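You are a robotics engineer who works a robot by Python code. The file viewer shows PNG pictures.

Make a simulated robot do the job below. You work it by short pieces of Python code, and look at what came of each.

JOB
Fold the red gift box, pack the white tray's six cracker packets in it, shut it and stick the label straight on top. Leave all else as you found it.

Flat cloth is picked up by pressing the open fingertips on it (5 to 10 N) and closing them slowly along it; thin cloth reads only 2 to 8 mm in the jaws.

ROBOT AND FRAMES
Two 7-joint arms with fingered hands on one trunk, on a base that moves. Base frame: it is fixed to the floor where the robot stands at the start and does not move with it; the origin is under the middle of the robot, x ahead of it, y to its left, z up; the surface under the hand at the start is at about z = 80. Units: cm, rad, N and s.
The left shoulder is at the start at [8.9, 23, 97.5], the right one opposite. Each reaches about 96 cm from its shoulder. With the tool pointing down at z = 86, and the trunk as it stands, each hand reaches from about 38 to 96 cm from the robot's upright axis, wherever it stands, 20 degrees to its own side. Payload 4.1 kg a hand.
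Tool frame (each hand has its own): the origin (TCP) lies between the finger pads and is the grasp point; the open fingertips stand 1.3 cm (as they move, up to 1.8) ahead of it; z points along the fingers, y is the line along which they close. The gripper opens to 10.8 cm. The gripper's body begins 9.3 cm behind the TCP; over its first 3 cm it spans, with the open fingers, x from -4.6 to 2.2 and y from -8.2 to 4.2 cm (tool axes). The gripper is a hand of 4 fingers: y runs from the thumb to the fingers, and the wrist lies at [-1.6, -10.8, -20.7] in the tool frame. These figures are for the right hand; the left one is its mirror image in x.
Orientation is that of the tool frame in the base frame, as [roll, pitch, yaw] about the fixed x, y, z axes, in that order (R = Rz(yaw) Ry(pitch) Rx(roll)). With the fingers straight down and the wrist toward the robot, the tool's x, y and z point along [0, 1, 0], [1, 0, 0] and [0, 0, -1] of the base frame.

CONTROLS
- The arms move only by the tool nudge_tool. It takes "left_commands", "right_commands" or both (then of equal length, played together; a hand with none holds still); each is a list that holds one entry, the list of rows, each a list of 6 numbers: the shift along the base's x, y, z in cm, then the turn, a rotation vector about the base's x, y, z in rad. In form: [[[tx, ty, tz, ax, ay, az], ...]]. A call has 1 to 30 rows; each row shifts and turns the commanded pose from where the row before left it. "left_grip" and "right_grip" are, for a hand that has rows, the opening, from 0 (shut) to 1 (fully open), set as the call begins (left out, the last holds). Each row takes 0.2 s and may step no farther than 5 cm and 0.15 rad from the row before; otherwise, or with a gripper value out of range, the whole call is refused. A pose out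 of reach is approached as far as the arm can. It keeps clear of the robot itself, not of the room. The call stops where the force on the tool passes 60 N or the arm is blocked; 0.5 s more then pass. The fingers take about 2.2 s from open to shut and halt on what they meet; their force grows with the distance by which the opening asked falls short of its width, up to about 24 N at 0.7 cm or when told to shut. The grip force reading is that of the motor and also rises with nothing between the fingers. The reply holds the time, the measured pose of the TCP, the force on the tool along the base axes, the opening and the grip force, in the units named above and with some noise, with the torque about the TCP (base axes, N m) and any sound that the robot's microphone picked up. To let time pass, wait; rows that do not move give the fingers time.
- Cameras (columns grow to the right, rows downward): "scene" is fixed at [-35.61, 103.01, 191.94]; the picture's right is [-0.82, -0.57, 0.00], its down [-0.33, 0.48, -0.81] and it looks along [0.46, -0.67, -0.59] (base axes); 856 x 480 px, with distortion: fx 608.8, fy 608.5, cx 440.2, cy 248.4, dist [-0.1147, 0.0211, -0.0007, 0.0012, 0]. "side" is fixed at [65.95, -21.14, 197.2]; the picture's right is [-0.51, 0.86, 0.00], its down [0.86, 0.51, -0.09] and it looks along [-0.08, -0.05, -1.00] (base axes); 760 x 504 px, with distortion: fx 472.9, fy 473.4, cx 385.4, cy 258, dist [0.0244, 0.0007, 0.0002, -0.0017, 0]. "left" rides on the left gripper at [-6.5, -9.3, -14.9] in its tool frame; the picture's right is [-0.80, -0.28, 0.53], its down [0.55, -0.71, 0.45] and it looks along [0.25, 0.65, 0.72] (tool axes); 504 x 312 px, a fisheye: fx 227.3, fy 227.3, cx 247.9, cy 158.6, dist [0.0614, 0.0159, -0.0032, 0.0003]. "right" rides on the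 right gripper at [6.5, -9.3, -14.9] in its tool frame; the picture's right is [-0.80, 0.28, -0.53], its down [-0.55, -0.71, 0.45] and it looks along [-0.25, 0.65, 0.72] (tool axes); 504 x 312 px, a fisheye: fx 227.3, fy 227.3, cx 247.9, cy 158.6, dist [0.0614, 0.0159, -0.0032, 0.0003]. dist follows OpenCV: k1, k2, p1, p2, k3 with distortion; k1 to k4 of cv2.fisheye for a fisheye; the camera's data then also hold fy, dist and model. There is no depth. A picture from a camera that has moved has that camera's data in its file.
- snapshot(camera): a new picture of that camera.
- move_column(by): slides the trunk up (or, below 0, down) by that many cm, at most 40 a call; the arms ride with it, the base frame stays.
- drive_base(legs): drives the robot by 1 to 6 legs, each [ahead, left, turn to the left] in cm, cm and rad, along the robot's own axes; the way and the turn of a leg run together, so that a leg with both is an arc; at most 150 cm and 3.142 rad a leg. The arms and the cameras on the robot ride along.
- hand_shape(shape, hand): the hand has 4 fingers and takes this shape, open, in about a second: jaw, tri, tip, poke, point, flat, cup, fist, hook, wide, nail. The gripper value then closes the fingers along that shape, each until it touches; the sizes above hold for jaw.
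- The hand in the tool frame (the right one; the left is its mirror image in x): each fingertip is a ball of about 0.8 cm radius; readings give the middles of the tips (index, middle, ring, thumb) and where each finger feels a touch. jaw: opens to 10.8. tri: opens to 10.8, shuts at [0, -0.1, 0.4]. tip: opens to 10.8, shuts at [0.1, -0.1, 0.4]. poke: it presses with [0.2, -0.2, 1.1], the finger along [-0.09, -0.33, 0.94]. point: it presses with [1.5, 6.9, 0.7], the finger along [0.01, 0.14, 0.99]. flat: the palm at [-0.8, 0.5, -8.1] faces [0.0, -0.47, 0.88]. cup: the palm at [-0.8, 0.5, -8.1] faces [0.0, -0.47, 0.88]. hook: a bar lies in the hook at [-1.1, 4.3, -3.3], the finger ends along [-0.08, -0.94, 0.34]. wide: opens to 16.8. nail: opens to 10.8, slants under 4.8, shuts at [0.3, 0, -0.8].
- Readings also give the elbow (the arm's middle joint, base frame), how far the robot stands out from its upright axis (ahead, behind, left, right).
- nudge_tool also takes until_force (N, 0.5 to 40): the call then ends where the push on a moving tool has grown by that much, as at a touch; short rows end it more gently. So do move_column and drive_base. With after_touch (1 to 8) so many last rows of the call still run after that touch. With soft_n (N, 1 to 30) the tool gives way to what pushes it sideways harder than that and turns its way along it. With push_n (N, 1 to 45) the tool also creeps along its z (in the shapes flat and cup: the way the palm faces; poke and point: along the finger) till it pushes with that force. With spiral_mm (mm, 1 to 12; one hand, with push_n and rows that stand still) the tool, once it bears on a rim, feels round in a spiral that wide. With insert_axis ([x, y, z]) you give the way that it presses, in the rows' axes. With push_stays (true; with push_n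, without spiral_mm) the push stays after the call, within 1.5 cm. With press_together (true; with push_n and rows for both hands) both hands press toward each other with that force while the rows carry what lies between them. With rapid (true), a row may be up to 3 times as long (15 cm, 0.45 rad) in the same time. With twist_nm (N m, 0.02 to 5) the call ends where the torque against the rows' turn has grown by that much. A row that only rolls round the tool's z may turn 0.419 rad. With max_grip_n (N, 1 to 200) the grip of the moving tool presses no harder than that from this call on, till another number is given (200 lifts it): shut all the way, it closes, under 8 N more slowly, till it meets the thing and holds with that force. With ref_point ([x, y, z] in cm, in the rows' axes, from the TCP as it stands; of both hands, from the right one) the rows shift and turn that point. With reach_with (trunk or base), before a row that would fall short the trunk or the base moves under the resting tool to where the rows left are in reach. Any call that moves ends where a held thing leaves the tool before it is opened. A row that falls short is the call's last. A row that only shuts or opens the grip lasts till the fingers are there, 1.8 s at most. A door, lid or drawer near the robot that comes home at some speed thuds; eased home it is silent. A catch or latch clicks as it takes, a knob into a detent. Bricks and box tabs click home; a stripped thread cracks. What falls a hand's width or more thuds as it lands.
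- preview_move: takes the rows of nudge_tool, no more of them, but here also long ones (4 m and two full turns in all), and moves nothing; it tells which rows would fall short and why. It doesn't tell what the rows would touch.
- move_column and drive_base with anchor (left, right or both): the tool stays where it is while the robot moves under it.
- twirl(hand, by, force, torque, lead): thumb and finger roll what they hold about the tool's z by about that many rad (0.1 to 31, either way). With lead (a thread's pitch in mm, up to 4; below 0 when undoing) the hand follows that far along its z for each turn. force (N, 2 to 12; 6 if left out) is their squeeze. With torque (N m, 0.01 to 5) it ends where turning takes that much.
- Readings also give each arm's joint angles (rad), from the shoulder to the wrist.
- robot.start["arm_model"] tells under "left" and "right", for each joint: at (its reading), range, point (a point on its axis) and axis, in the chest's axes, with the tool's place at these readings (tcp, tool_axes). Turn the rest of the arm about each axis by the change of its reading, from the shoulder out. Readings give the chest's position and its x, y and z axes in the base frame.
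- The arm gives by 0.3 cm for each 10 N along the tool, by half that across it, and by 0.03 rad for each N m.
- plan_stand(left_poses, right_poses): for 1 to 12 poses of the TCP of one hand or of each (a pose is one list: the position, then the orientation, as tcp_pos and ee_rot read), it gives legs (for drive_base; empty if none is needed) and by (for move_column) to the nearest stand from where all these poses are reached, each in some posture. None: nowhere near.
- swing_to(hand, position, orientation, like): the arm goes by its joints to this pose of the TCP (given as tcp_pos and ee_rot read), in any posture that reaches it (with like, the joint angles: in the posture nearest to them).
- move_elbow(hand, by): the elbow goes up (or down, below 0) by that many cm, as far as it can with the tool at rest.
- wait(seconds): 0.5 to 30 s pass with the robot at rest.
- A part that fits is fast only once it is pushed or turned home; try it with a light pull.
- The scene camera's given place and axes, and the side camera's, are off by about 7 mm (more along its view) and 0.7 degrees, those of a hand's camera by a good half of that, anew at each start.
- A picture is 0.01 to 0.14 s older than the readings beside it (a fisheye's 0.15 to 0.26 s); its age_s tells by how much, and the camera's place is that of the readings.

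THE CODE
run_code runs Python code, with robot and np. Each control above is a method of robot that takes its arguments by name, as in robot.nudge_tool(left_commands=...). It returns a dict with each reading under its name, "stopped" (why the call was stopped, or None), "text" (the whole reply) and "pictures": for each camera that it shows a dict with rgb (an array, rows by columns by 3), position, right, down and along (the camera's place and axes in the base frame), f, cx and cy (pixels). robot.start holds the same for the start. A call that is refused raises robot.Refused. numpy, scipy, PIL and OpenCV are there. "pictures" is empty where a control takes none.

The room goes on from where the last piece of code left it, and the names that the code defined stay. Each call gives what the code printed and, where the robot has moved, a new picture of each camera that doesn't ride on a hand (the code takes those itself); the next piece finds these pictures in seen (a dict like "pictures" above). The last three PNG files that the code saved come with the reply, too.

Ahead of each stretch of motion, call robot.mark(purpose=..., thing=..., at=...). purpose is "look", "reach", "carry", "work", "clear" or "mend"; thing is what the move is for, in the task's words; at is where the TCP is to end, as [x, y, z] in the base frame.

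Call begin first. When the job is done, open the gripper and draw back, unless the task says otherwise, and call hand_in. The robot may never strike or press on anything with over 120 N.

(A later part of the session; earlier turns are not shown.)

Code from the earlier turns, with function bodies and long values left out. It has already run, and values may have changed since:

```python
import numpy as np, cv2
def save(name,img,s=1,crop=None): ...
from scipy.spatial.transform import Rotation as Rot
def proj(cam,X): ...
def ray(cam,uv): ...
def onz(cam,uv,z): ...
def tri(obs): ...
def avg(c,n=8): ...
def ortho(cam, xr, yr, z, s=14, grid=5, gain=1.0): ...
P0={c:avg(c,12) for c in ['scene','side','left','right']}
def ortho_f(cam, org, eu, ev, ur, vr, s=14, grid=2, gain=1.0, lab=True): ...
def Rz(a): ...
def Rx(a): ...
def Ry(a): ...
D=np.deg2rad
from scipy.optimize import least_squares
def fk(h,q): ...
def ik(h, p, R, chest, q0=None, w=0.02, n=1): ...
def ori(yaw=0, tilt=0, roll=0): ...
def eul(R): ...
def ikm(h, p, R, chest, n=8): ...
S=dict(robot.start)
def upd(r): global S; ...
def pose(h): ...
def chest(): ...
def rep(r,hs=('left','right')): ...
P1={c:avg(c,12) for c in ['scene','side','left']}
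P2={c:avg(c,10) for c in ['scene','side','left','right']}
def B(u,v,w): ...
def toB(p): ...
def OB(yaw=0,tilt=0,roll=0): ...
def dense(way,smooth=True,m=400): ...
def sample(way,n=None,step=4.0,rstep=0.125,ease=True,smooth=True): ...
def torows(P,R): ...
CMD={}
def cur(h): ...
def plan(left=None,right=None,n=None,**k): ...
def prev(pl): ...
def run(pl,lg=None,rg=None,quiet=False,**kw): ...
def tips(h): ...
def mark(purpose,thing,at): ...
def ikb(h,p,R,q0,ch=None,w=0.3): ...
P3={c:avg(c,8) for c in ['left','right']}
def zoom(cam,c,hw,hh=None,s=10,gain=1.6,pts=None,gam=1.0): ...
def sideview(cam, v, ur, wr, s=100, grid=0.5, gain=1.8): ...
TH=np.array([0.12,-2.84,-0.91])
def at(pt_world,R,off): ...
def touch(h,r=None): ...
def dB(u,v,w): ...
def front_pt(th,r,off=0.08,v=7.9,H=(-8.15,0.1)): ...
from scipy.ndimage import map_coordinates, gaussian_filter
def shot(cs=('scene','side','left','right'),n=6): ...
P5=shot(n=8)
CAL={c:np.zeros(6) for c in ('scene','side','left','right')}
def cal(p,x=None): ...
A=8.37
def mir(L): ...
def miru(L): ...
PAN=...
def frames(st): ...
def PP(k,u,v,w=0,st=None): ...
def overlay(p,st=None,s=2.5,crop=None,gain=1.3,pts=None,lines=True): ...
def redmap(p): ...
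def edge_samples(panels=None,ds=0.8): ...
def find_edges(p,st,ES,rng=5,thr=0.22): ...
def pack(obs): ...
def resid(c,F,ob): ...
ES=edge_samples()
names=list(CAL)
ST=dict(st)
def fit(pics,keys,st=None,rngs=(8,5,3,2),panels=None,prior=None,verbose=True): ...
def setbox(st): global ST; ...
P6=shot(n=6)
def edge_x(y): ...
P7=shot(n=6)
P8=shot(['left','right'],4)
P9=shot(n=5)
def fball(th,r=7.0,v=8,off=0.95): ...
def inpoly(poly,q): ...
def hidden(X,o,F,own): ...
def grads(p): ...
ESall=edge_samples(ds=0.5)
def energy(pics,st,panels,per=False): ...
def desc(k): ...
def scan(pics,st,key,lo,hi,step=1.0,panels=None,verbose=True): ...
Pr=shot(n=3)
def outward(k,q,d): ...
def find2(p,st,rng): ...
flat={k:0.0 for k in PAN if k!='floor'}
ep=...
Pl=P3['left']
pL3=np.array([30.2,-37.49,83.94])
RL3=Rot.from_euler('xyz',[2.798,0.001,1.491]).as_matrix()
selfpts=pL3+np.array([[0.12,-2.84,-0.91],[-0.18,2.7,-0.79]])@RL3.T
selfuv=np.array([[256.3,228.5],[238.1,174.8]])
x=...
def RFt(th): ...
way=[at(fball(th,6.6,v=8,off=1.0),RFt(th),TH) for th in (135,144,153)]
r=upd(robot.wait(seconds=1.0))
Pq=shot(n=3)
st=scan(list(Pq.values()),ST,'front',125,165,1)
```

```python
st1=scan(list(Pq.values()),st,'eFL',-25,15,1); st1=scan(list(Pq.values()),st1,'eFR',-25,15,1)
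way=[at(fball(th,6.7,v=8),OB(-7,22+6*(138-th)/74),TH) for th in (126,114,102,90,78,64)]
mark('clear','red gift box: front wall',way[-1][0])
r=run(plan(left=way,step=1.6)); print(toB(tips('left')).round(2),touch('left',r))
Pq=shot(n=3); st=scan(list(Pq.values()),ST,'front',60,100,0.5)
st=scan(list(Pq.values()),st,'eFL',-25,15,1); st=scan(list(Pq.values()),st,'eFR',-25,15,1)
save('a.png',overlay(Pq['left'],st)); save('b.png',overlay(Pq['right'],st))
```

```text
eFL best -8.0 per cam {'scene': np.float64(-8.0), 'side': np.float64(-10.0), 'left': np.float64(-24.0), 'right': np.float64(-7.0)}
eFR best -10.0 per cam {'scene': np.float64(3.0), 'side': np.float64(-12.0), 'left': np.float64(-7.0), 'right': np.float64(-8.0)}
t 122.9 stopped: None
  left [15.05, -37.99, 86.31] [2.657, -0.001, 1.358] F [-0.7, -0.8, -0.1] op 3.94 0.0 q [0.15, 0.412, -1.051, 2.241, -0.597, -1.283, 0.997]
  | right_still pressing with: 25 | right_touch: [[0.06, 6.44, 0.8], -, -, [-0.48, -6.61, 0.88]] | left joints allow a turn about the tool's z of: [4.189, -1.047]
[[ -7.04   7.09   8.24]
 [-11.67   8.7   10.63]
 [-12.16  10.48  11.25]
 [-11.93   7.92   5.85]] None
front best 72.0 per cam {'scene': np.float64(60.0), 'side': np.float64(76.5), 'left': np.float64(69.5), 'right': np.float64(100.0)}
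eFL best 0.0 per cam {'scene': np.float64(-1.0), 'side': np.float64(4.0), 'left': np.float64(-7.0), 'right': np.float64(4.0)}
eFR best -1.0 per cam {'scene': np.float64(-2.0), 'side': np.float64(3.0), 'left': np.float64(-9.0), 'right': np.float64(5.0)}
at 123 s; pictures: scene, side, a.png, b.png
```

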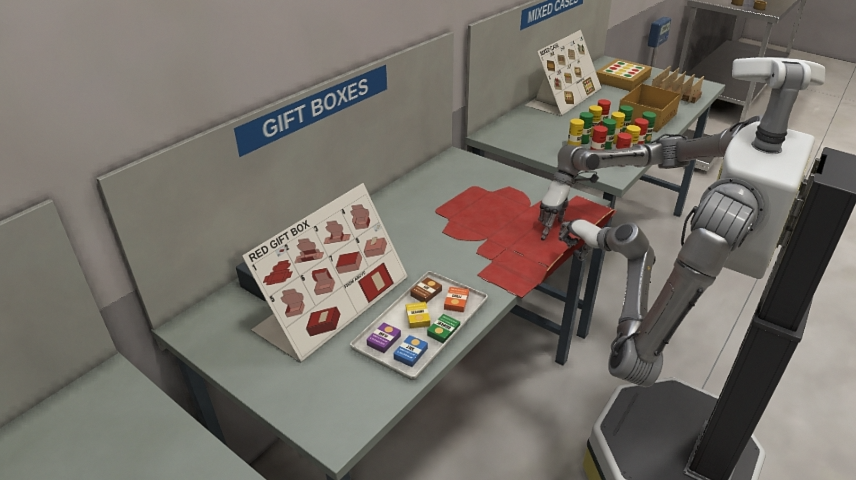

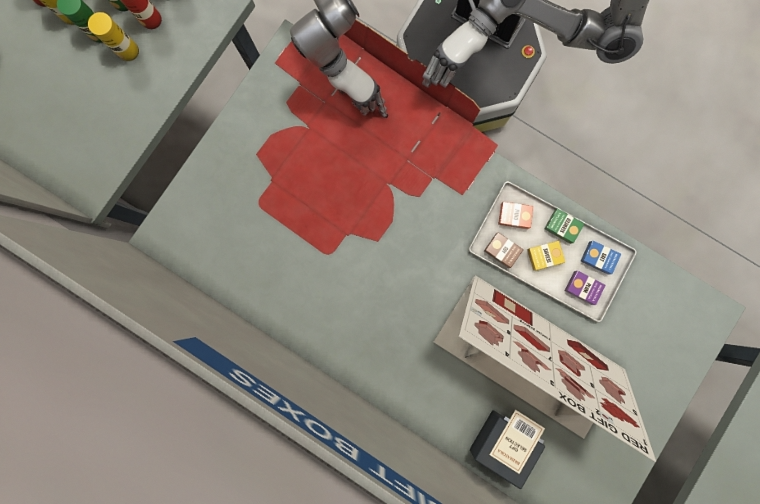

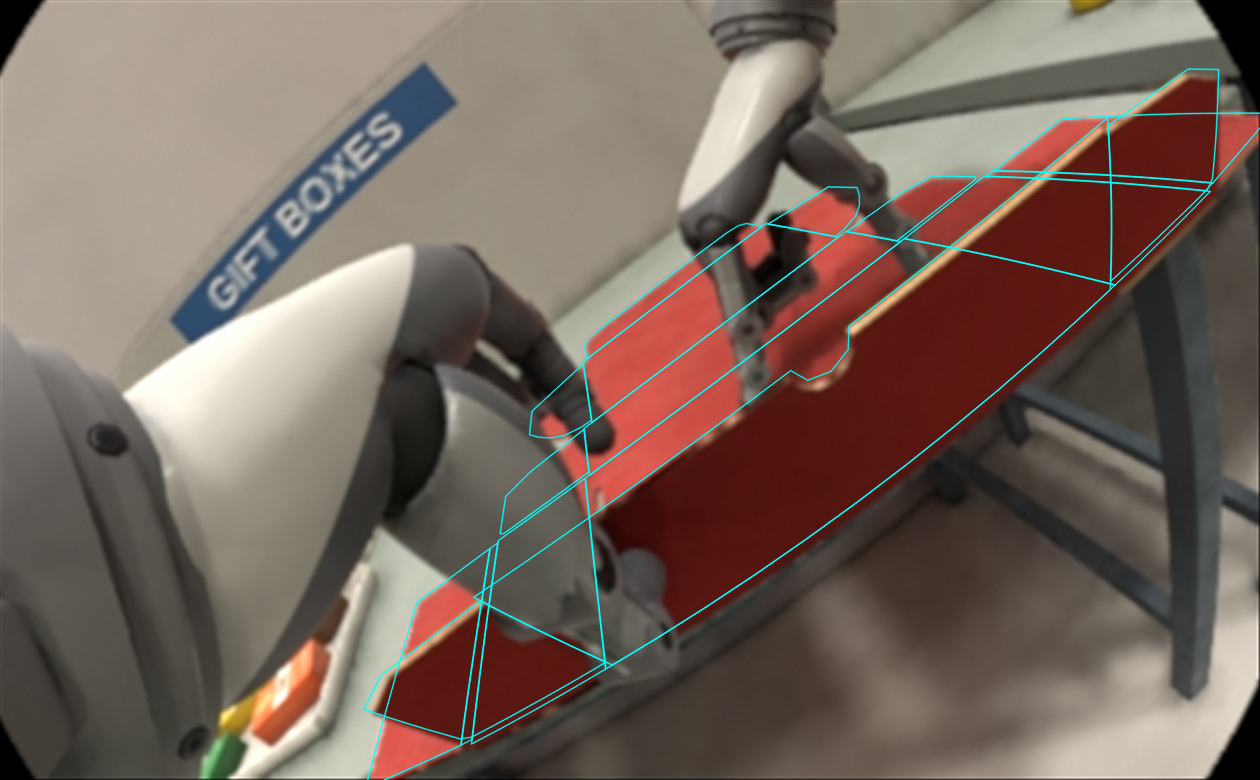

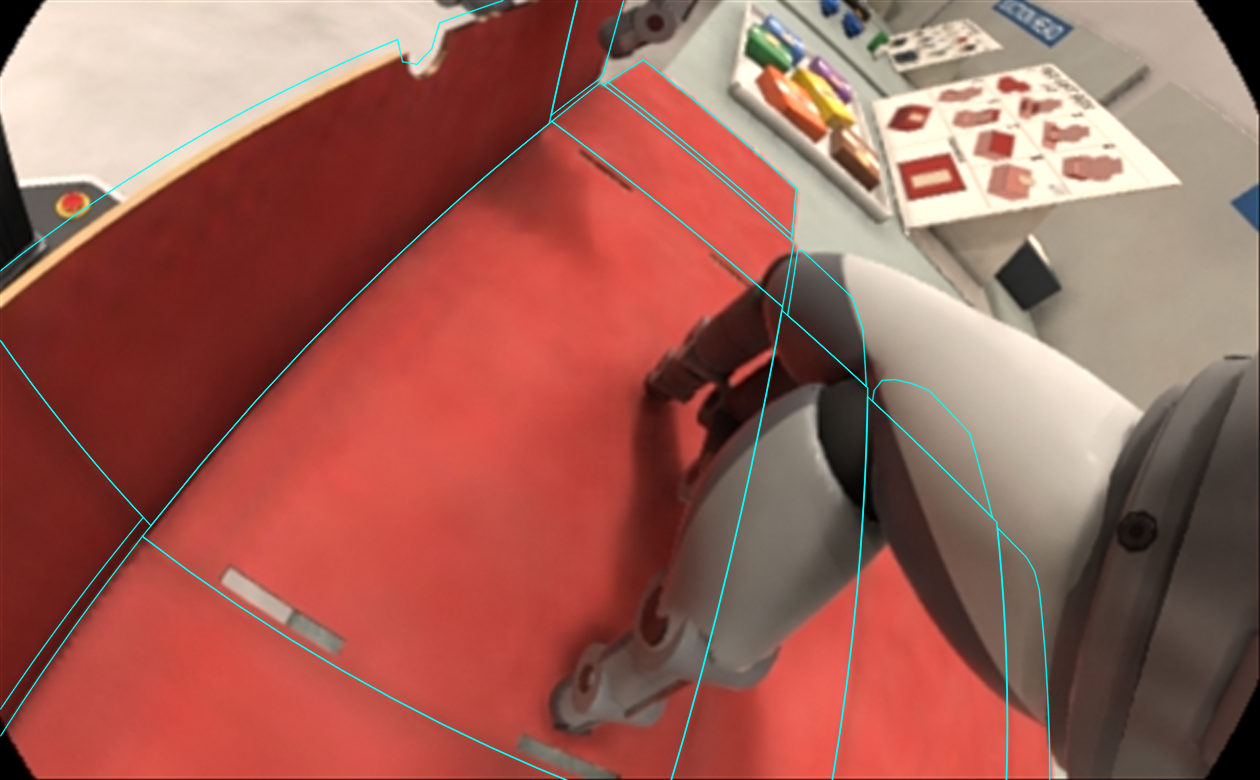

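```python
setbox(dict(ST,front=74,eFL=0,eFR=0))
def toolview(cam,p,R,x,yr=(-16,14),zr=(-24,3),s=30):
    # plane x=const of a tool frame: right = +y, down = +z
    return ortho_f(cal(cam),p+x*R[:,0],-R[:,2],-R[:,1],(-zr[1],-zr[0]),(-yr[1],-yr[0]),s,2,1.6)
p,R=pose('right'); save('a.png',toolview(Pq['left'],p,R,0.5,s=36))
p,R=pose('left'); save('b.png',toolview(Pq['scene'],p,R,1.5,s=36))
pF=np.array([32.55,-56.64,79.19]); RFl=Rot.from_euler('xyz',[-3.09,0.003,2.613]).as_matrix()
save('c.png',overlay(Pq['side'],ST,7,(290,0,520,150),lines=False))
```

```text
at 123 s; pictures: a.png, b.png, c.png
```

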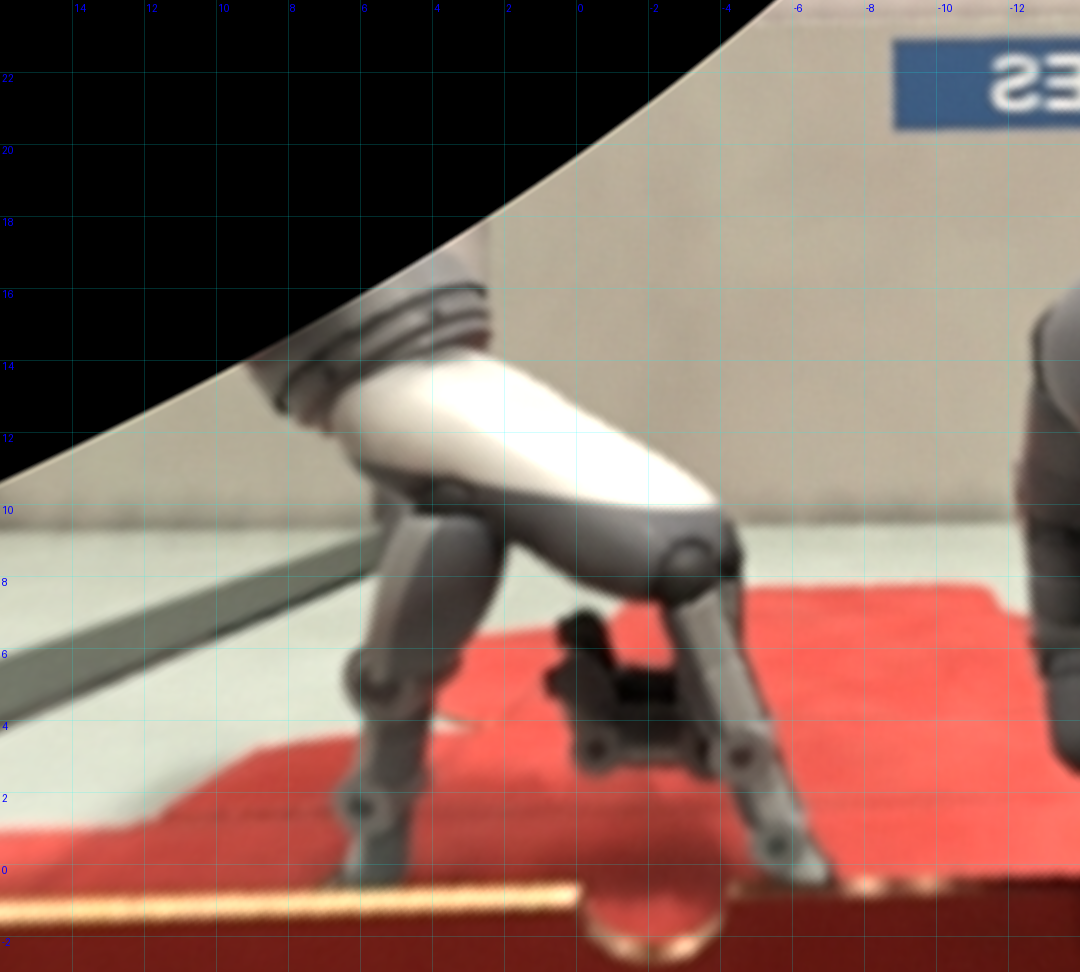

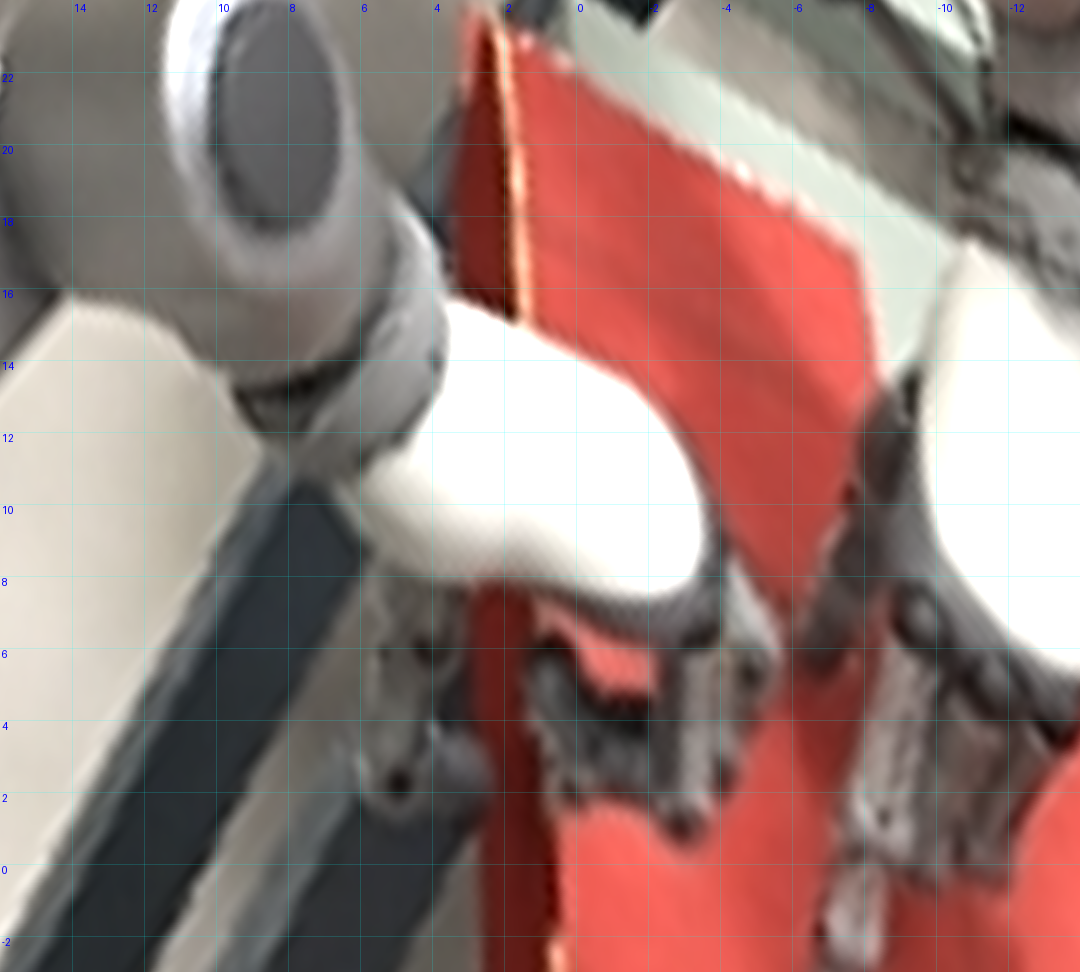

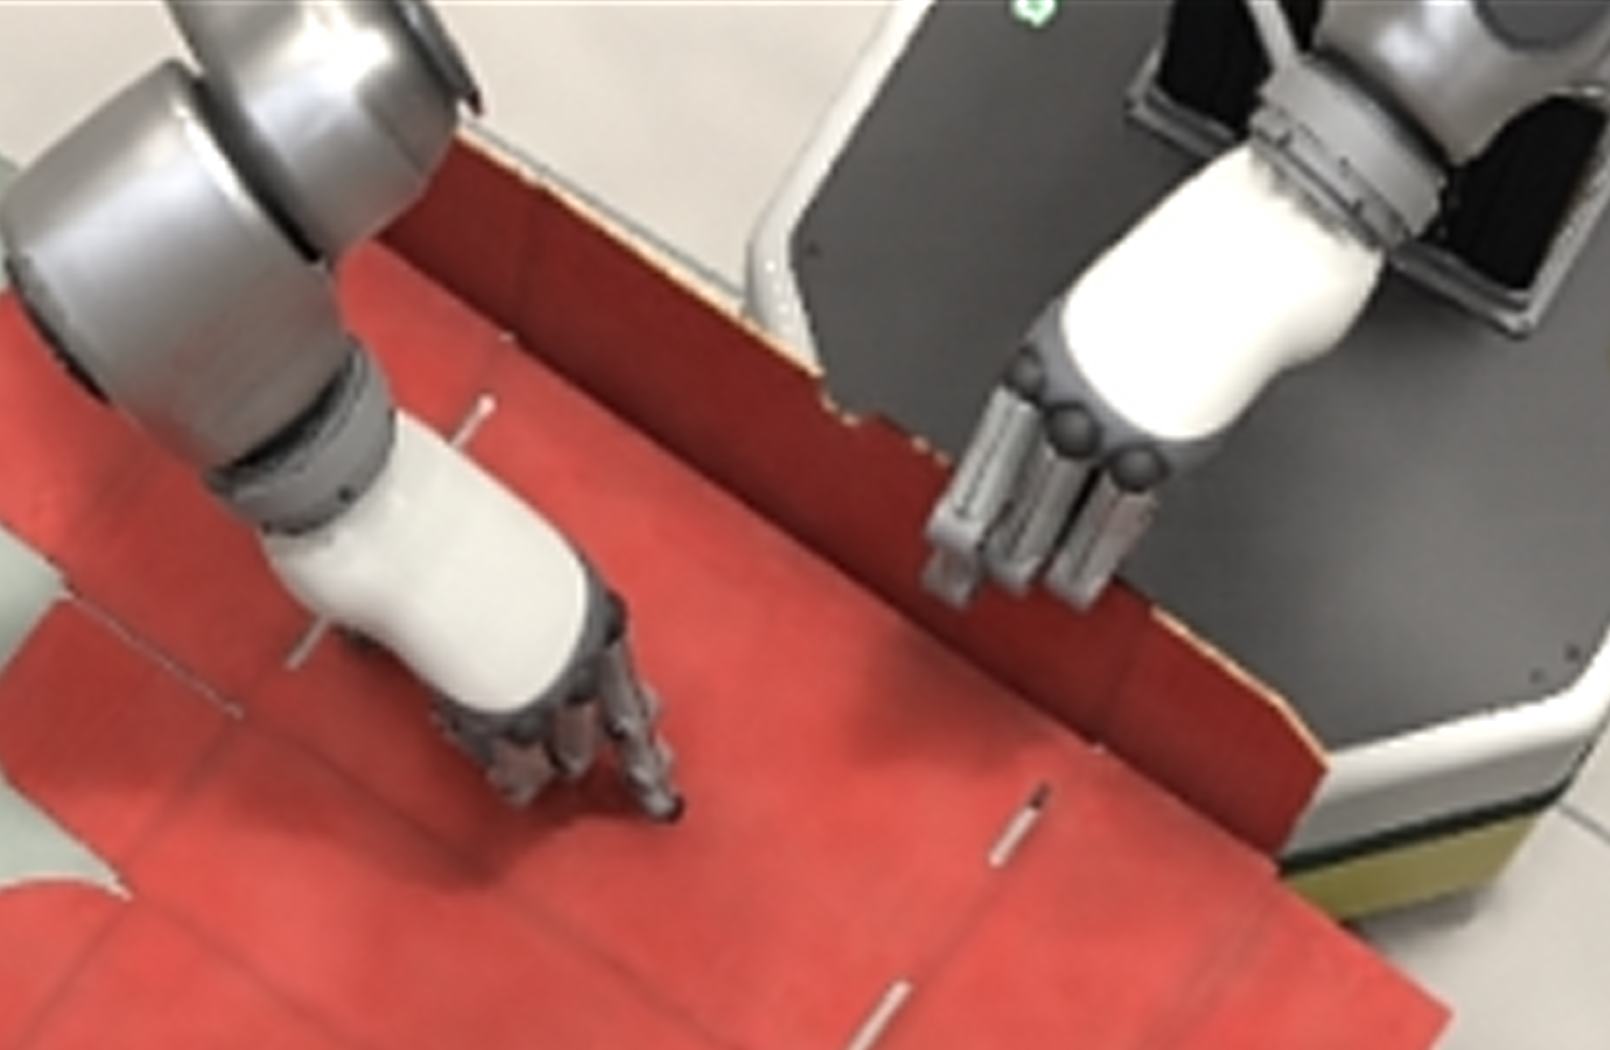

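```python
def chain(name,pts,rs,ds=0.9):
    out=[]
    for i in range(len(pts)-1):
        a,b=np.array(pts[i],float),np.array(pts[i+1],float); n=max(int(np.linalg.norm(b-a)/ds),1)
        for t in np.arange(n)/n: out.append((name+str(i),a+(b-a)*t,rs[i]+(rs[i+1]-rs[i])*t))
    out.append((name+'T',np.array(pts[-1],float),rs[-1])); return out
MCP={'ix':(0.9,3.3,-7.9),'mi':(-1.1,3.6,-7.9),'ri':(-3.1,3.3,-8.0)}; FR=[1.1,0.85,0.75,0.62]; TR=[1.7,1.25,0.95,0.85]; CMC=(0,-3.6,-9.8)
def straight(k,tip): a=np.array(MCP[k]); b=np.array(tip); return [a,a+(b-a)*0.55,a+(b-a)*0.85,b]
curl={'mi':[MCP['mi'],(-1.1,3.0,-3.0),(-1.0,0.4,-3.2),(-1.0,-0.4,-5.1)],'ri':[MCP['ri'],(-2.9,2.7,-3.1),(-2.8,0.2,-3.9),(-2.7,-0.8,-6.0)]}
SH={'nailo':dict(ix=[MCP['ix'],(0.4,4.7,-3.2),(0.1,5.5,-0.8),(0,5.9,0.3)],th=[CMC,(-0.3,-5.2,-5.2),(-0.5,-5.6,-1.7),(-0.72,-6.1,0.2)],**curl),
    'nail4':dict(ix=[MCP['ix'],(0.5,5.4,-3.6),(0.25,4.2,-1.45),(0.18,2.7,-0.79)],th=[CMC,(0,-4.9,-5.2),(0,-4.9,-1.7),(-0.12,-2.84,-0.91)],**curl),
    'flat':dict(ix=straight('ix',(1.35,10.41,-2.7)),mi=straight('mi',(-1.2,11.5,-2.2)),ri=straight('ri',(-3.5,10.54,-2.63)),th=[CMC,(0.9,0,-6.5),(1.2,3.3,-4.3),(1.41,5.42,-3.05)])}
def spheres(shape,h):
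    sh=SH[shape] if isinstance(shape,str) else shape; L=[]
    for k in ('ix','mi','ri'): L+=chain(k,sh[k],FR)
    L+=chain('th',sh['th'],TR)
    for x in (0.5,-1.2,-2.9): L+=chain('palm',[(x,-4.8,-12.5),(x,2.4,-8.9)],[1.8,1.6],1.2)
    L+=chain('wrist',[(-1.6,-5.9,-14.2),(-1.6,-7.9,-16.8),(-1.6,-10.8,-20.7)],[3.0,4.0,5.2],1.5)
    L+=chain('cam',[(1.5,-7.5,-16),(6.9,-9.9,-15.6)],[1.0,2.2],1.5)
    P=np.array([l[1] for l in L]); 
    if h=='left': P=P*[-1,1,1]
    return [l[0] for l in L],P,np.array([l[2] for l in L])
def polydist(poly,q):
    poly=np.asarray(poly,float); a=poly; b=np.roll(poly,-1,0); d=b-a
    t=np.clip(np.einsum('nkj,kj->nk',q[:,None]-a,d)/(d*d).sum(1),0,1); dist=np.linalg.norm(q[:,None]-(a+t[...,None]*d),axis=2).min(1)
    dist[inpoly(poly,q)]=0; return dist
def clear(h,shape,p,R,st=None,thr=1.0,skip=()):
    nm,P,rs=spheres(shape,h); X=p+P@R.T; F=frames(st or ST); out={}
    def add(k,d):
        for i in np.nonzero(d<thr)[0]:
            key=(nm[i][:-1],k)
            if key not in skip and k not in skip and (key not in out or d[i]<out[key][1]): out[key]=(nm[i],round(float(d[i]),2))
    for k,(Rk,t) in F.items():
        q=(X-t)@Rk; add(k,np.hypot(polydist(PAN[k][3],q[:,:2]),q[:,2])-rs-0.1)
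    add('table',np.hypot(np.maximum(edge_x(X[:,1])-X[:,0],0),np.maximum(X[:,2]-80,0))-rs)
    return ', '.join('%s-%s %.1f'%(v[0],k[1],v[1]) for k,v in sorted(out.items(),key=lambda kv:kv[1][1]))
def hh(sl,pl_,sr,pr_):
    n1,P1_,r1=spheres(sl,'left'); n2,P2_,r2=spheres(sr,'right'); X1=pl_[0]+P1_@pl_[1].T; X2=pr_[0]+P2_@pr_[1].T
    d=np.linalg.norm(X1[:,None]-X2[None],axis=2)-r1[:,None]-r2[None]; i,j=np.unravel_index(d.argmin(),d.shape); return n1[i],n2[j],round(float(d.min()),1)
def pitched(st,deg,ue=-4.7):
    s=dict(st,ry=-deg); R=Rz(D(st['yaw'])); piv=np.array([st['x'],st['y'],80.09])+R@[ue,0,0]; o=piv+R@Ry(D(-deg))@np.array([-ue,0,0]); s.update(x=o[0],y=o[1],z=o[2]); return s
print('edge u',[round(toB([edge_x(y),y,80])[0],2) for y in (-25,-46,-57,-67)])
stp=dict(pitched(ST,13),back=-4,lid=-2)
print('dust flap height',[PP('dL',u,19,0,stp)[2].round(1) for u in (24,29.7)])
MID={'left':np.array([1.2,11.5,-2.2]),'right':np.array([-1.2,11.5,-2.2])}; IXF={'left':np.array([-1.35,10.41,-2.7]),'right':np.array([1.35,10.41,-2.7])}
# see-saw pose
p,R=at(B(-7.4,1,0.2),OB(90,0),[0,5.9,0.3]); print('seesaw',clear('right','nailo',p,R,stp))
for yw,tl,u in ((-65,10,26),(-60,8,25.5),(-70,10,25)):
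    p,R=at(B(u,14.5,2.2),OB(yw,tl),MID['left']); q,e,m,pts=ikb('left',p,R,S['left_joint angles']); print(yw,np.round(q,2),round(e,2),np.round(pts[3]),np.round(pts[5]),clear('left','flat',p,R,stp))
hold=at(B(-0.3,-9,0.72),OB(80,-2),MID['right']); q,e,m,pts=ikb('right',*hold,S['right_joint angles']); print(np.round(q,2),e,np.round(pts[3]))
for a in (90,120,130,138): print(a,clear('right','flat',*hold,dict(ST,back=a,lid=5),1.5,skip=('table','floor','oR')))
```

```text
edge u [np.float64(-5.74), np.float64(-4.72), np.float64(-4.19), np.float64(-3.7)]
dust flap height [np.float64(85.2), np.float64(85.9)]
seesaw thT-floor -0.3, ixT-floor -0.0, ixT-front 0.5, thT-front 0.9
-65 [ 0.95  0.44 -0.54  0.76  1.53 -1.12 -1.15] 0.0 [  9.  -9. 104.] [ 42. -10.  97.] ix0-dL -0.5, mi0-dL -0.3, ri1-dL 0.4
-60 [ 0.87  0.53 -0.65  1.03  1.47 -1.01 -0.88] 0.0 [  7.  -5. 103.] [ 40. -11.  97.] ix0-dL -0.6, mi0-dL -0.6, ri1-dL 0.1
-70 [ 1.03  0.39 -0.49  0.56  1.56 -1.21 -1.34] 0.01 [ 11. -11. 106.] [ 44. -10.  97.] mi0-dL -0.4, ix1-dL -0.2, ri1-dL 0.3
[ 0.53  1.11 -0.89  2.06  1.34 -0.88 -0.46] 0.0009192312221683717 [ -9. -97. 107.]
90 
120 
130 palmT-dR -0.0, ri0-dR 0.7
138 palmT-dR -1.0, ri0-dR -0.3, mi0-dR 0.3, ri0-eBR 1.0, ri1-back 1.3, ix0-dR 1.5
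at 123 s; pictures: none, as the robot has not moved
```

```python
for u,v,yw in ((-0.3,-10.5,72),(-0.3,-10,65),(-0.8,-10.5,70),(0,-11,70),(0,-10.5,60)):
    hold=at(B(u,v,0.72),OB(yw,-1),MID['right']); print((u,v,yw),[ (a,clear('right','flat',*hold,dict(ST,back=a,lid=8),1.0,skip=('table','floor','oR'))) for a in (130,138)])
def back_pose(th,r,v,yw,tl,rl,off=0.75):
    t=D(th); pt=B(A+r*np.cos(t)+off*np.sin(t),v,0.1+r*np.sin(t)-off*np.cos(t)); return at(pt,OB(yw,tl,rl),IXF['left'])
q=S['left_joint angles']; hold=at(B(-0.3,-10.5,0.72),OB(70,-1),MID['right'])
for th,r,v,yw,tl,rl,off in ((8,15.5,16,-62,9,0,1.6),(20,15.5,15.8,-65,14,0,1.4),(35,15.3,15.6,-70,18,0,1.2),(50,15,15.6,-76,20,0,1.0),(70,14.5,15.6,-82,20,0,.9),(90,14,15.6,-86,20,0,.8),(110,14,15.6,-88,20,0,.8),(125,14,15.6,-88,20,0,.8),(138,14,15.6,-88,20,0,.8)):
    p,R=back_pose(th,r,v,yw,tl,rl,off); q,e,m,pts=ikb('left',p,R,q); print(th,np.round(q,2),round(e,2),np.round(pts[3]),np.round(pts[5]),clear('left','flat',p,R,dict(ST,back=th),1.2),hh('flat',(p,R),'flat',hold))
```

```text
(-0.3, -10.5, 72) [(130, ''), (138, 'palmT-dR -0.2, ri0-dR 0.7, mi0-dR 0.8')]
(-0.3, -10, 65) [(130, ''), (138, 'palmT-dR -0.4, ri0-dR 0.4')]
(-0.8, -10.5, 70) [(130, ''), (138, 'palmT-dR 0.0, ri0-dR 0.7')]
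(0, -11, 70) [(130, ''), (138, 'palmT-dR 0.0, mi0-dR 0.8')]
(0, -10.5, 60) [(130, 'th0-eFR 0.7'), (138, 'palmT-dR -0.2, ri0-dR 0.6, th0-eFR 0.7')]
8 [ 0.95  0.42 -0.52  0.7   1.5  -1.09 -1.16] 0.0 [  9.  -9. 104.] [42. -9. 95.] ix1-dL -0.6, thT-table -0.6, mi1-dL -0.3, miT-table -0.3, riT-table 0.0, ixT-table 0.1, ri1-dL 0.5 ('ixT', 'miT', 34.7)
20 [ 0.95  0.44 -0.44  0.71  1.55 -1.15 -1.24] 0.0 [  9.  -9. 104.] [42. -8. 96.] ix1-dL -0.8, mi1-dL -0.3, ri1-dL 1.0 ('ixT', 'miT', 34.3)
35 [ 0.95  0.48 -0.42  0.77  1.64 -1.24 -1.28] 0.0 [  9.  -7. 105.] [43. -7. 98.] ix1-dL -0.8, mi1-dL 0.1 ('ixT', 'miT', 33.6)
50 [ 0.94  0.53 -0.45  0.86  1.74 -1.31 -1.3 ] 0.0 [  8.  -5. 106.] [ 42.  -6. 101.] ix1-dL -0.8, mi1-dL 0.7 ('ixT', 'miT', 32.7)
70 [ 0.9   0.64 -0.52  1.07  1.85 -1.34 -1.25] 0.0 [  7.  -1. 106.] [ 41.  -6. 103.] ix1-dL -0.5 ('ixT', 'miT', 31.2)
90 [ 0.82  0.73 -0.55  1.28  1.91 -1.34 -1.2 ] 0.0 [  4.   2. 105.] [ 37.  -5. 104.] ix1-dL -0.1 ('ixT', 'miT', 29.6)
110 [ 0.72  0.8  -0.55  1.47  1.93 -1.3  -1.16] 0.0 [  1.   5. 104.] [ 33.  -5. 103.] ixT-dL 0.1 ('miT', 'miT', 27.7)
125 [ 0.63  0.84 -0.53  1.59  1.91 -1.26 -1.14] 0.0 [ -2.   7. 103.] [ 30.  -5. 102.] ixT-dL 0.1 ('miT', 'miT', 26.4)
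138 [ 0.56  0.85 -0.52  1.66  1.89 -1.23 -1.14] 0.0 [ -4.   8. 101.] [ 28.  -5. 100.] ixT-dL 0.1 ('miT', 'miT', 25.4)
at 123 s; pictures: none, as the robot has not moved
```

```python
pL,RLc=cur('left'); pR,RRc=pose('right'); CMD.pop('right',None)
pre=at(B(22.3,22.6,2.4),OB(-62,8),MID['left'])
wl=[(pL+[-0.3,0,4.5],OB(-10,24)),(B(0,22,11),OB(-40,14)),(pre[0]+[-2,1,5],pre[1])]
IXN=np.array([-0.05,5.9,0.3])
ps=at(B(-7.4,1,1.5),OB(90,0),IXN)
wr=[(pR+[0,0,1.3],OB(90,0)),(ps[0]+[1.5,0,0.8],ps[1]),ps]
pl=plan(left=wl,right=wr); prev(pl)
for i in range(0,len(pl['left'][0]),1):
    a=(pl['left'][0][i],pl['left'][1][i].as_matrix()); b=(pl['right'][0][i],pl['right'][1][i].as_matrix())
    print(i,clear('left','nail4',*a,thr=0.8),'|',clear('right','nailo',*b,thr=0.4),hh('nail4',a,'nailo',b))
```

```text
14 rows: every row is in reach
left fingertips at the last pose, as now bent (base frame): [[41.3, -17.5, 84.7], [40.9, -13.7, 88.5], [42.2, -12.6, 89.3], [39.4, -12.4, 84.0]]
right fingertips at the last pose, as now bent (base frame): [[15.8, -44.3, 80.4], [16.3, -51.1, 85.6], [18.0, -51.6, 86.5], [15.5, -56.7, 80.3]]
0 mi2-front 0.7 | ixT-floor -0.0, thT-floor -0.0, ixT-table 0.2, thT-table 0.2 ('ix1', 'ix0', 9.9)
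1  | thT-floor 0.3, ixT-floor 0.3 ('ix2', 'ix0', 10.1)
2  |  ('ix2', 'ix0', 10.4)
3  |  ('ix2', 'ix0', 10.0)
4  |  ('ix2', 'ix0', 10.5)
5  |  ('ix2', 'ix0', 12.3)
6  |  ('ix1', 'mi0', 14.5)
7  |  ('ix1', 'mi0', 17.1)
8  |  ('ix1', 'ri0', 19.7)
9  |  ('ix1', 'ri0', 22.3)
10  |  ('ix1', 'ri0', 25.0)
11  |  ('ix1', 'ri0', 27.8)
12  |  ('ix1', 'ri0', 30.7)
13  |  ('ix1', 'ri0', 33.0)
14  |  ('ix1', 'ri0', 34.0)
at 123 s; pictures: scene, side
```

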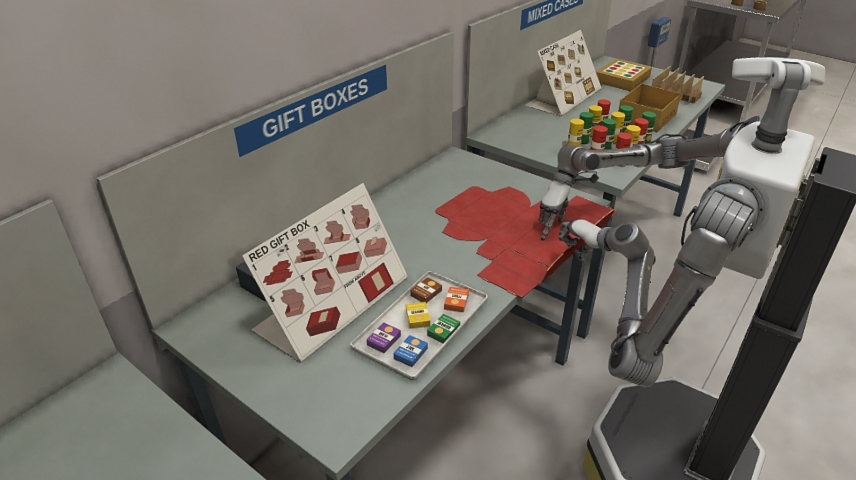

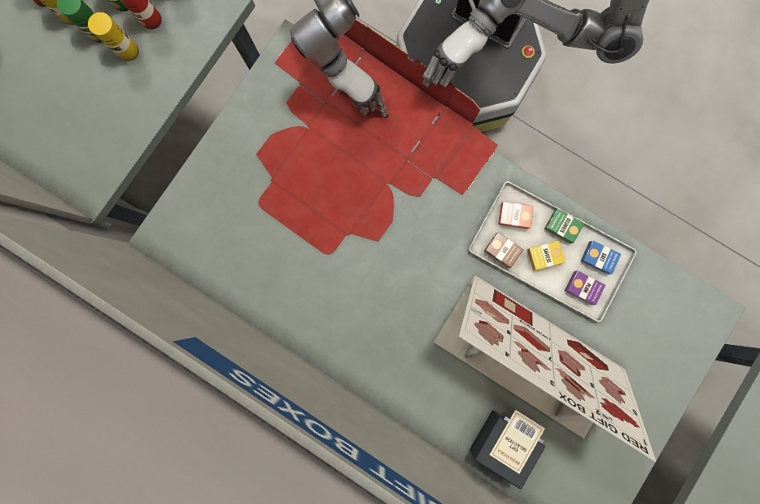

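```python
def cur(h):
    p,R=pose(h)
    if h in CMD and np.linalg.norm(CMD[h][0]-p)<1.3 and Rot.from_matrix(CMD[h][1]@R.T).magnitude()<0.1: return CMD[h]
    f=R.T@np.array(S[h+'_ft_force']); 
    if np.linalg.norm(f)<2: return p,R
    return p-R@(f*[0.015,0.015,0.03]),R
mark('reach','red gift box: lid, from below',wl[-1][0])
r=run(plan(left=wl,right=wr)); print(toB(tips('right')).round(2))
r=upd(robot.hand_shape(shape='flat',hand='left'))
p,R=pose('right'); CMD.pop('right',None)
mark('work','red gift box: lever the lid up',p+[0,0,-1.3])
t=toB(tips('right'))[0]; dz=-(t[2]-0.8)-0.7; print(dz)
r=run(plan(left=[pre],right=[(p+dB(-7.4-t[0],0,dz),R)],n=8)); print(toB(tips('right')).round(2),touch('right',r)); print(toB(tips('left')).round(2))
Pq=shot(n=3); stp=dict(pitched(ST,13),back=-4,lid=-2)
save('a.png',overlay(Pq['left'],stp)); save('b.png',overlay(Pq['right'],stp)); save('c.png',overlay(Pq['scene'],stp,6,(420,150,650,320)))
```

```text
t 126.9 stopped: None
  left [40.23, -14.99, 83.51] [3.002, 0.0, 0.397] F [0.7, -0.7, -1.1] op 3.94 0.1 q [0.885, 0.892, -0.862, 1.297, 1.813, -0.946, -0.899]
  right [15.39, -50.64, 81.36] [3.139, -0.009, 3.062] F [1.3, 0.2, 0.8] op 10.52 0.1 q [0.572, 0.794, -0.887, 2.162, 1.148, -1.124, -0.302]
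  | right_touch: [[0.5, 6.25, 0.65], -, -, [-0.74, -6.14, 0.93]] | left joints allow a turn about the tool's z of: [0.698, -3.665] | right joints allow a turn about the tool's z of: [2.269, -4.189]
[[ -7.68   1.04   1.1 ]
 [ -6.48  -5.52   6.5 ]
 [ -4.79  -5.81   7.31]
 [ -6.8  -11.19   1.22]]
-0.8673496500590772
t 129.9 stopped: None
  left [42.54, -16.28, 78.54] [3.002, 0.0, 0.397] F [-0.3, -0.1, -0.3] op 10.35 0.1 q [0.897, 0.747, -0.846, 1.063, 1.81, -0.96, -1.042]
  right [15.58, -50.6, 80.73] [-3.139, -0.006, 3.053] F [-2.3, -1.0, 6.7] op 10.28 0.0 q [0.569, 0.789, -0.895, 2.149, 1.133, -1.121, -0.304]
  | right_touch: [[-0.1, 6.42, 0.85], -, -, [-1.3, -6.5, 0.79]] | left joints allow a turn about the tool's z of: [0.349, -0.349] | right joints allow a turn about the tool's z of: [2.269, -4.189]
[[ -7.44   1.31   0.45]
 [ -6.32  -5.45   5.87]
 [ -4.63  -5.74   6.7 ]
 [ -6.66 -11.06   0.65]] [[-7.29, 1.34, -0.14], None, None, [-6.07, -11.57, -0.05]]
[[19.91 22.16  2.61]
 [22.66 22.26  2.24]
 [24.33 24.36  2.61]
 [17.42 26.63  2.26]]
at 130 s; pictures: scene, side, a.png, b.png, c.png
```

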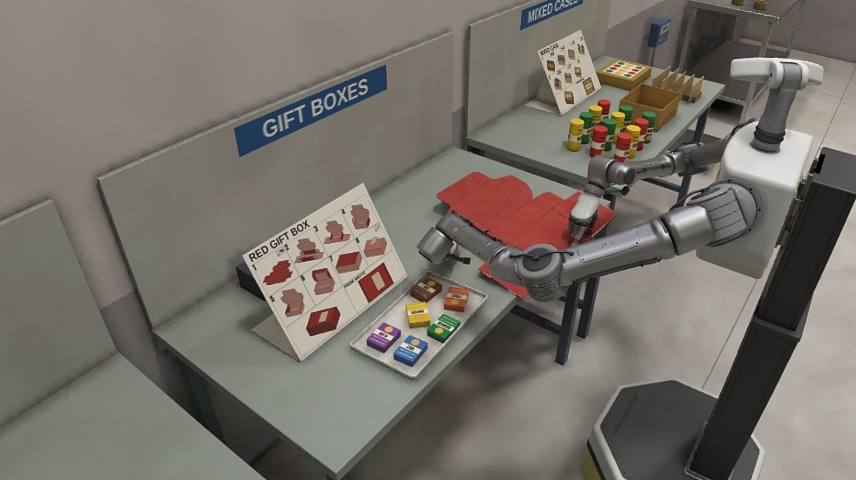

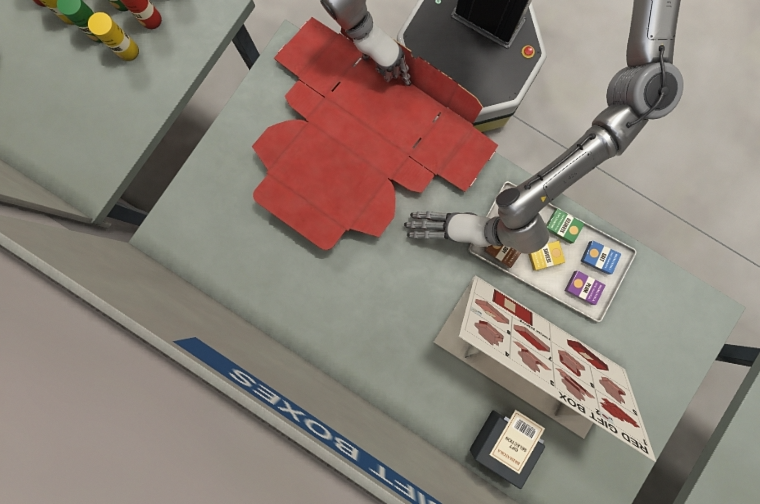

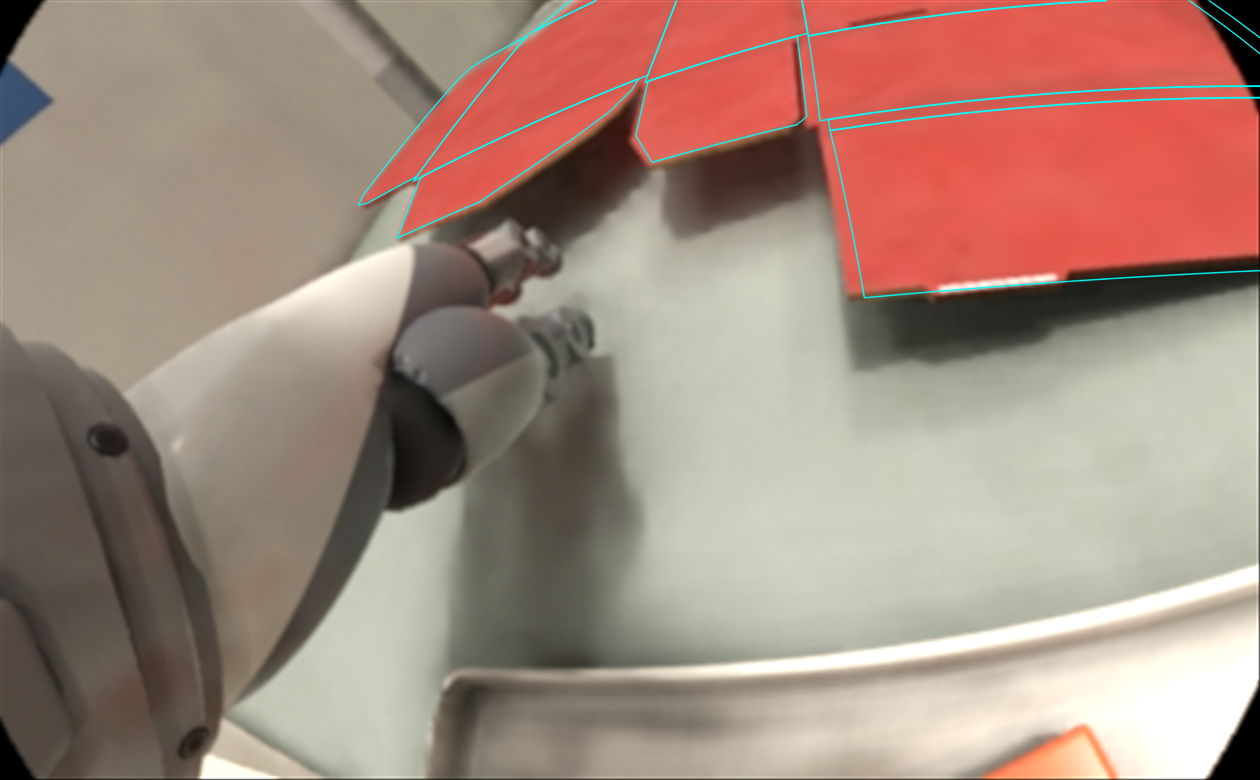

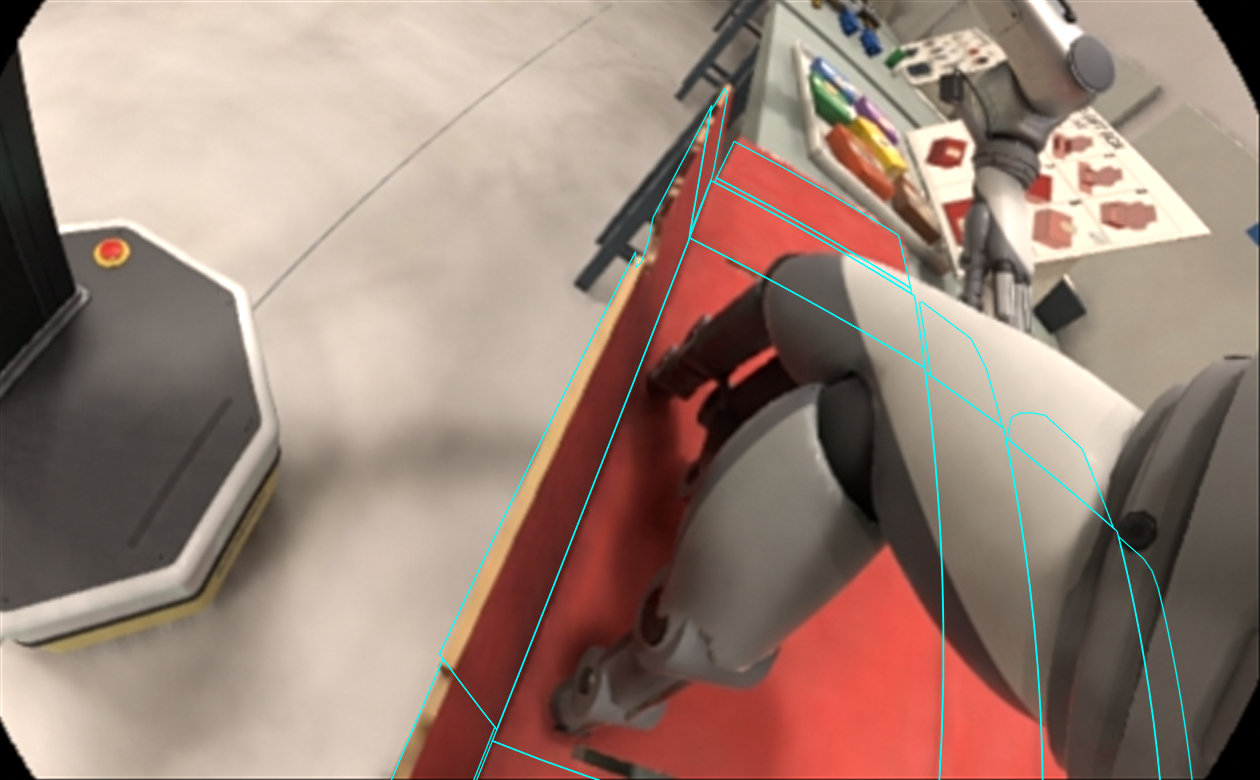

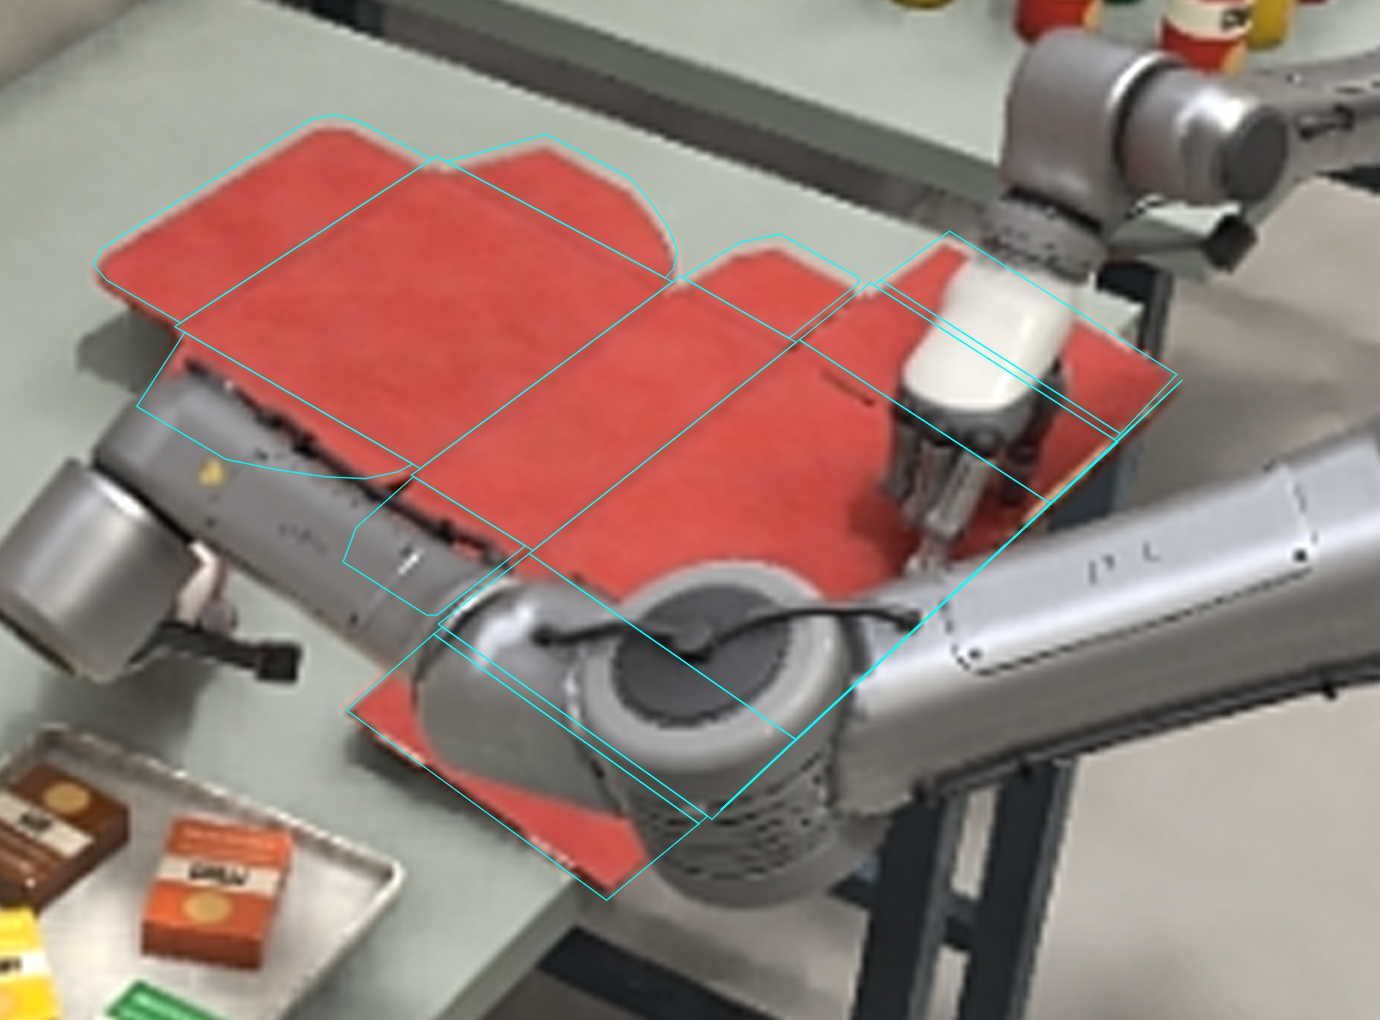

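```python
ins=at(B(26,14.8,1.75),OB(-63,7),MID['left'])
print(clear('left','flat',*ins,dict(pitched(ST,12),back=-4,lid=-2)))
mark('reach','red gift box: lid, from below',ins[0])
r=run(plan(left=[ins],step=2)); print(touch('left',r))
hold=at(B(-0.5,-10.8,0.72),OB(70,-1),MID['right'])
p,R=cur('right')
wr=[(p+[0.2,0,1.6],R),(p+[2,-4,5],OB(82,0)),(hold[0]+[0,1.5,6.5],hold[1])]
mark('reach','red gift box: hold the floor',hold[0])
pl=plan(right=wr,step=3)
print([clear('right','nailo',pl['right'][0][i],pl['right'][1][i].as_matrix(),dict(pitched(ST,8)),thr=0.5) for i in range(len(pl['right'][0]))])
r=run(pl); rep(r,['left'])
r=upd(robot.hand_shape(shape='flat',hand='right'))
Pq=shot(n=3); stp=dict(pitched(ST,9),back=0,lid=0)
save('a.png',overlay(Pq['left'],stp)); save('b.png',overlay(Pq['right'],stp)); save('c.png',overlay(Pq['side'],stp,4,(230,0,530,270)))
```

```text
mi0-dL -0.7, ix1-dL -0.5, ri1-dL 0.2
t 131.8 stopped: None
  left [45.61, -24.05, 77.96] [3.013, 0.0, 0.38] F [0.2, 0.1, -1.0] op 10.35 0.0 q [1.004, 0.564, -0.892, 0.878, 1.768, -0.942, -1.04]
  | right_touch: [[-0.08, 6.29, 0.81], -, -, [-1.37, -6.49, 0.77]] | left joints allow a turn about the tool's z of: [0.175, -0.349]
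None
['thT-floor -0.5, ixT-floor -0.2, ixT-front 0.4', 'thT-floor 0.3', '', '', '', '', '', '', '', '']
t 134.8 stopped: None
  right [15.96, -65.37, 85.22] [-3.123, -0.001, 2.702] F [-0.2, -0.5, -0.4] op 10.55 0.0 q [0.372, 1.121, -0.651, 2.281, 1.176, -1.019, -0.138]
  | left_touch: [[-1.3, 7.33, -6.69], -, -, -] | right joints allow a turn about the tool's z of: [1.571, -3.491]
t 134.8 stopped: None
  left [45.7, -24.13, 77.87] [3.019, 0.002, 0.38] F [1.6, -0.5, 0.4] op 0.0 0.1 q [1.007, 0.562, -0.895, 0.873, 1.765, -0.948, -1.037]
  | left_touch: [[-1.3, 7.33, -6.69], -, -, -] | right joints allow a turn about the tool's z of: [1.571, -3.491]
at 136 s; pictures: scene, side, a.png, b.png, c.png
```

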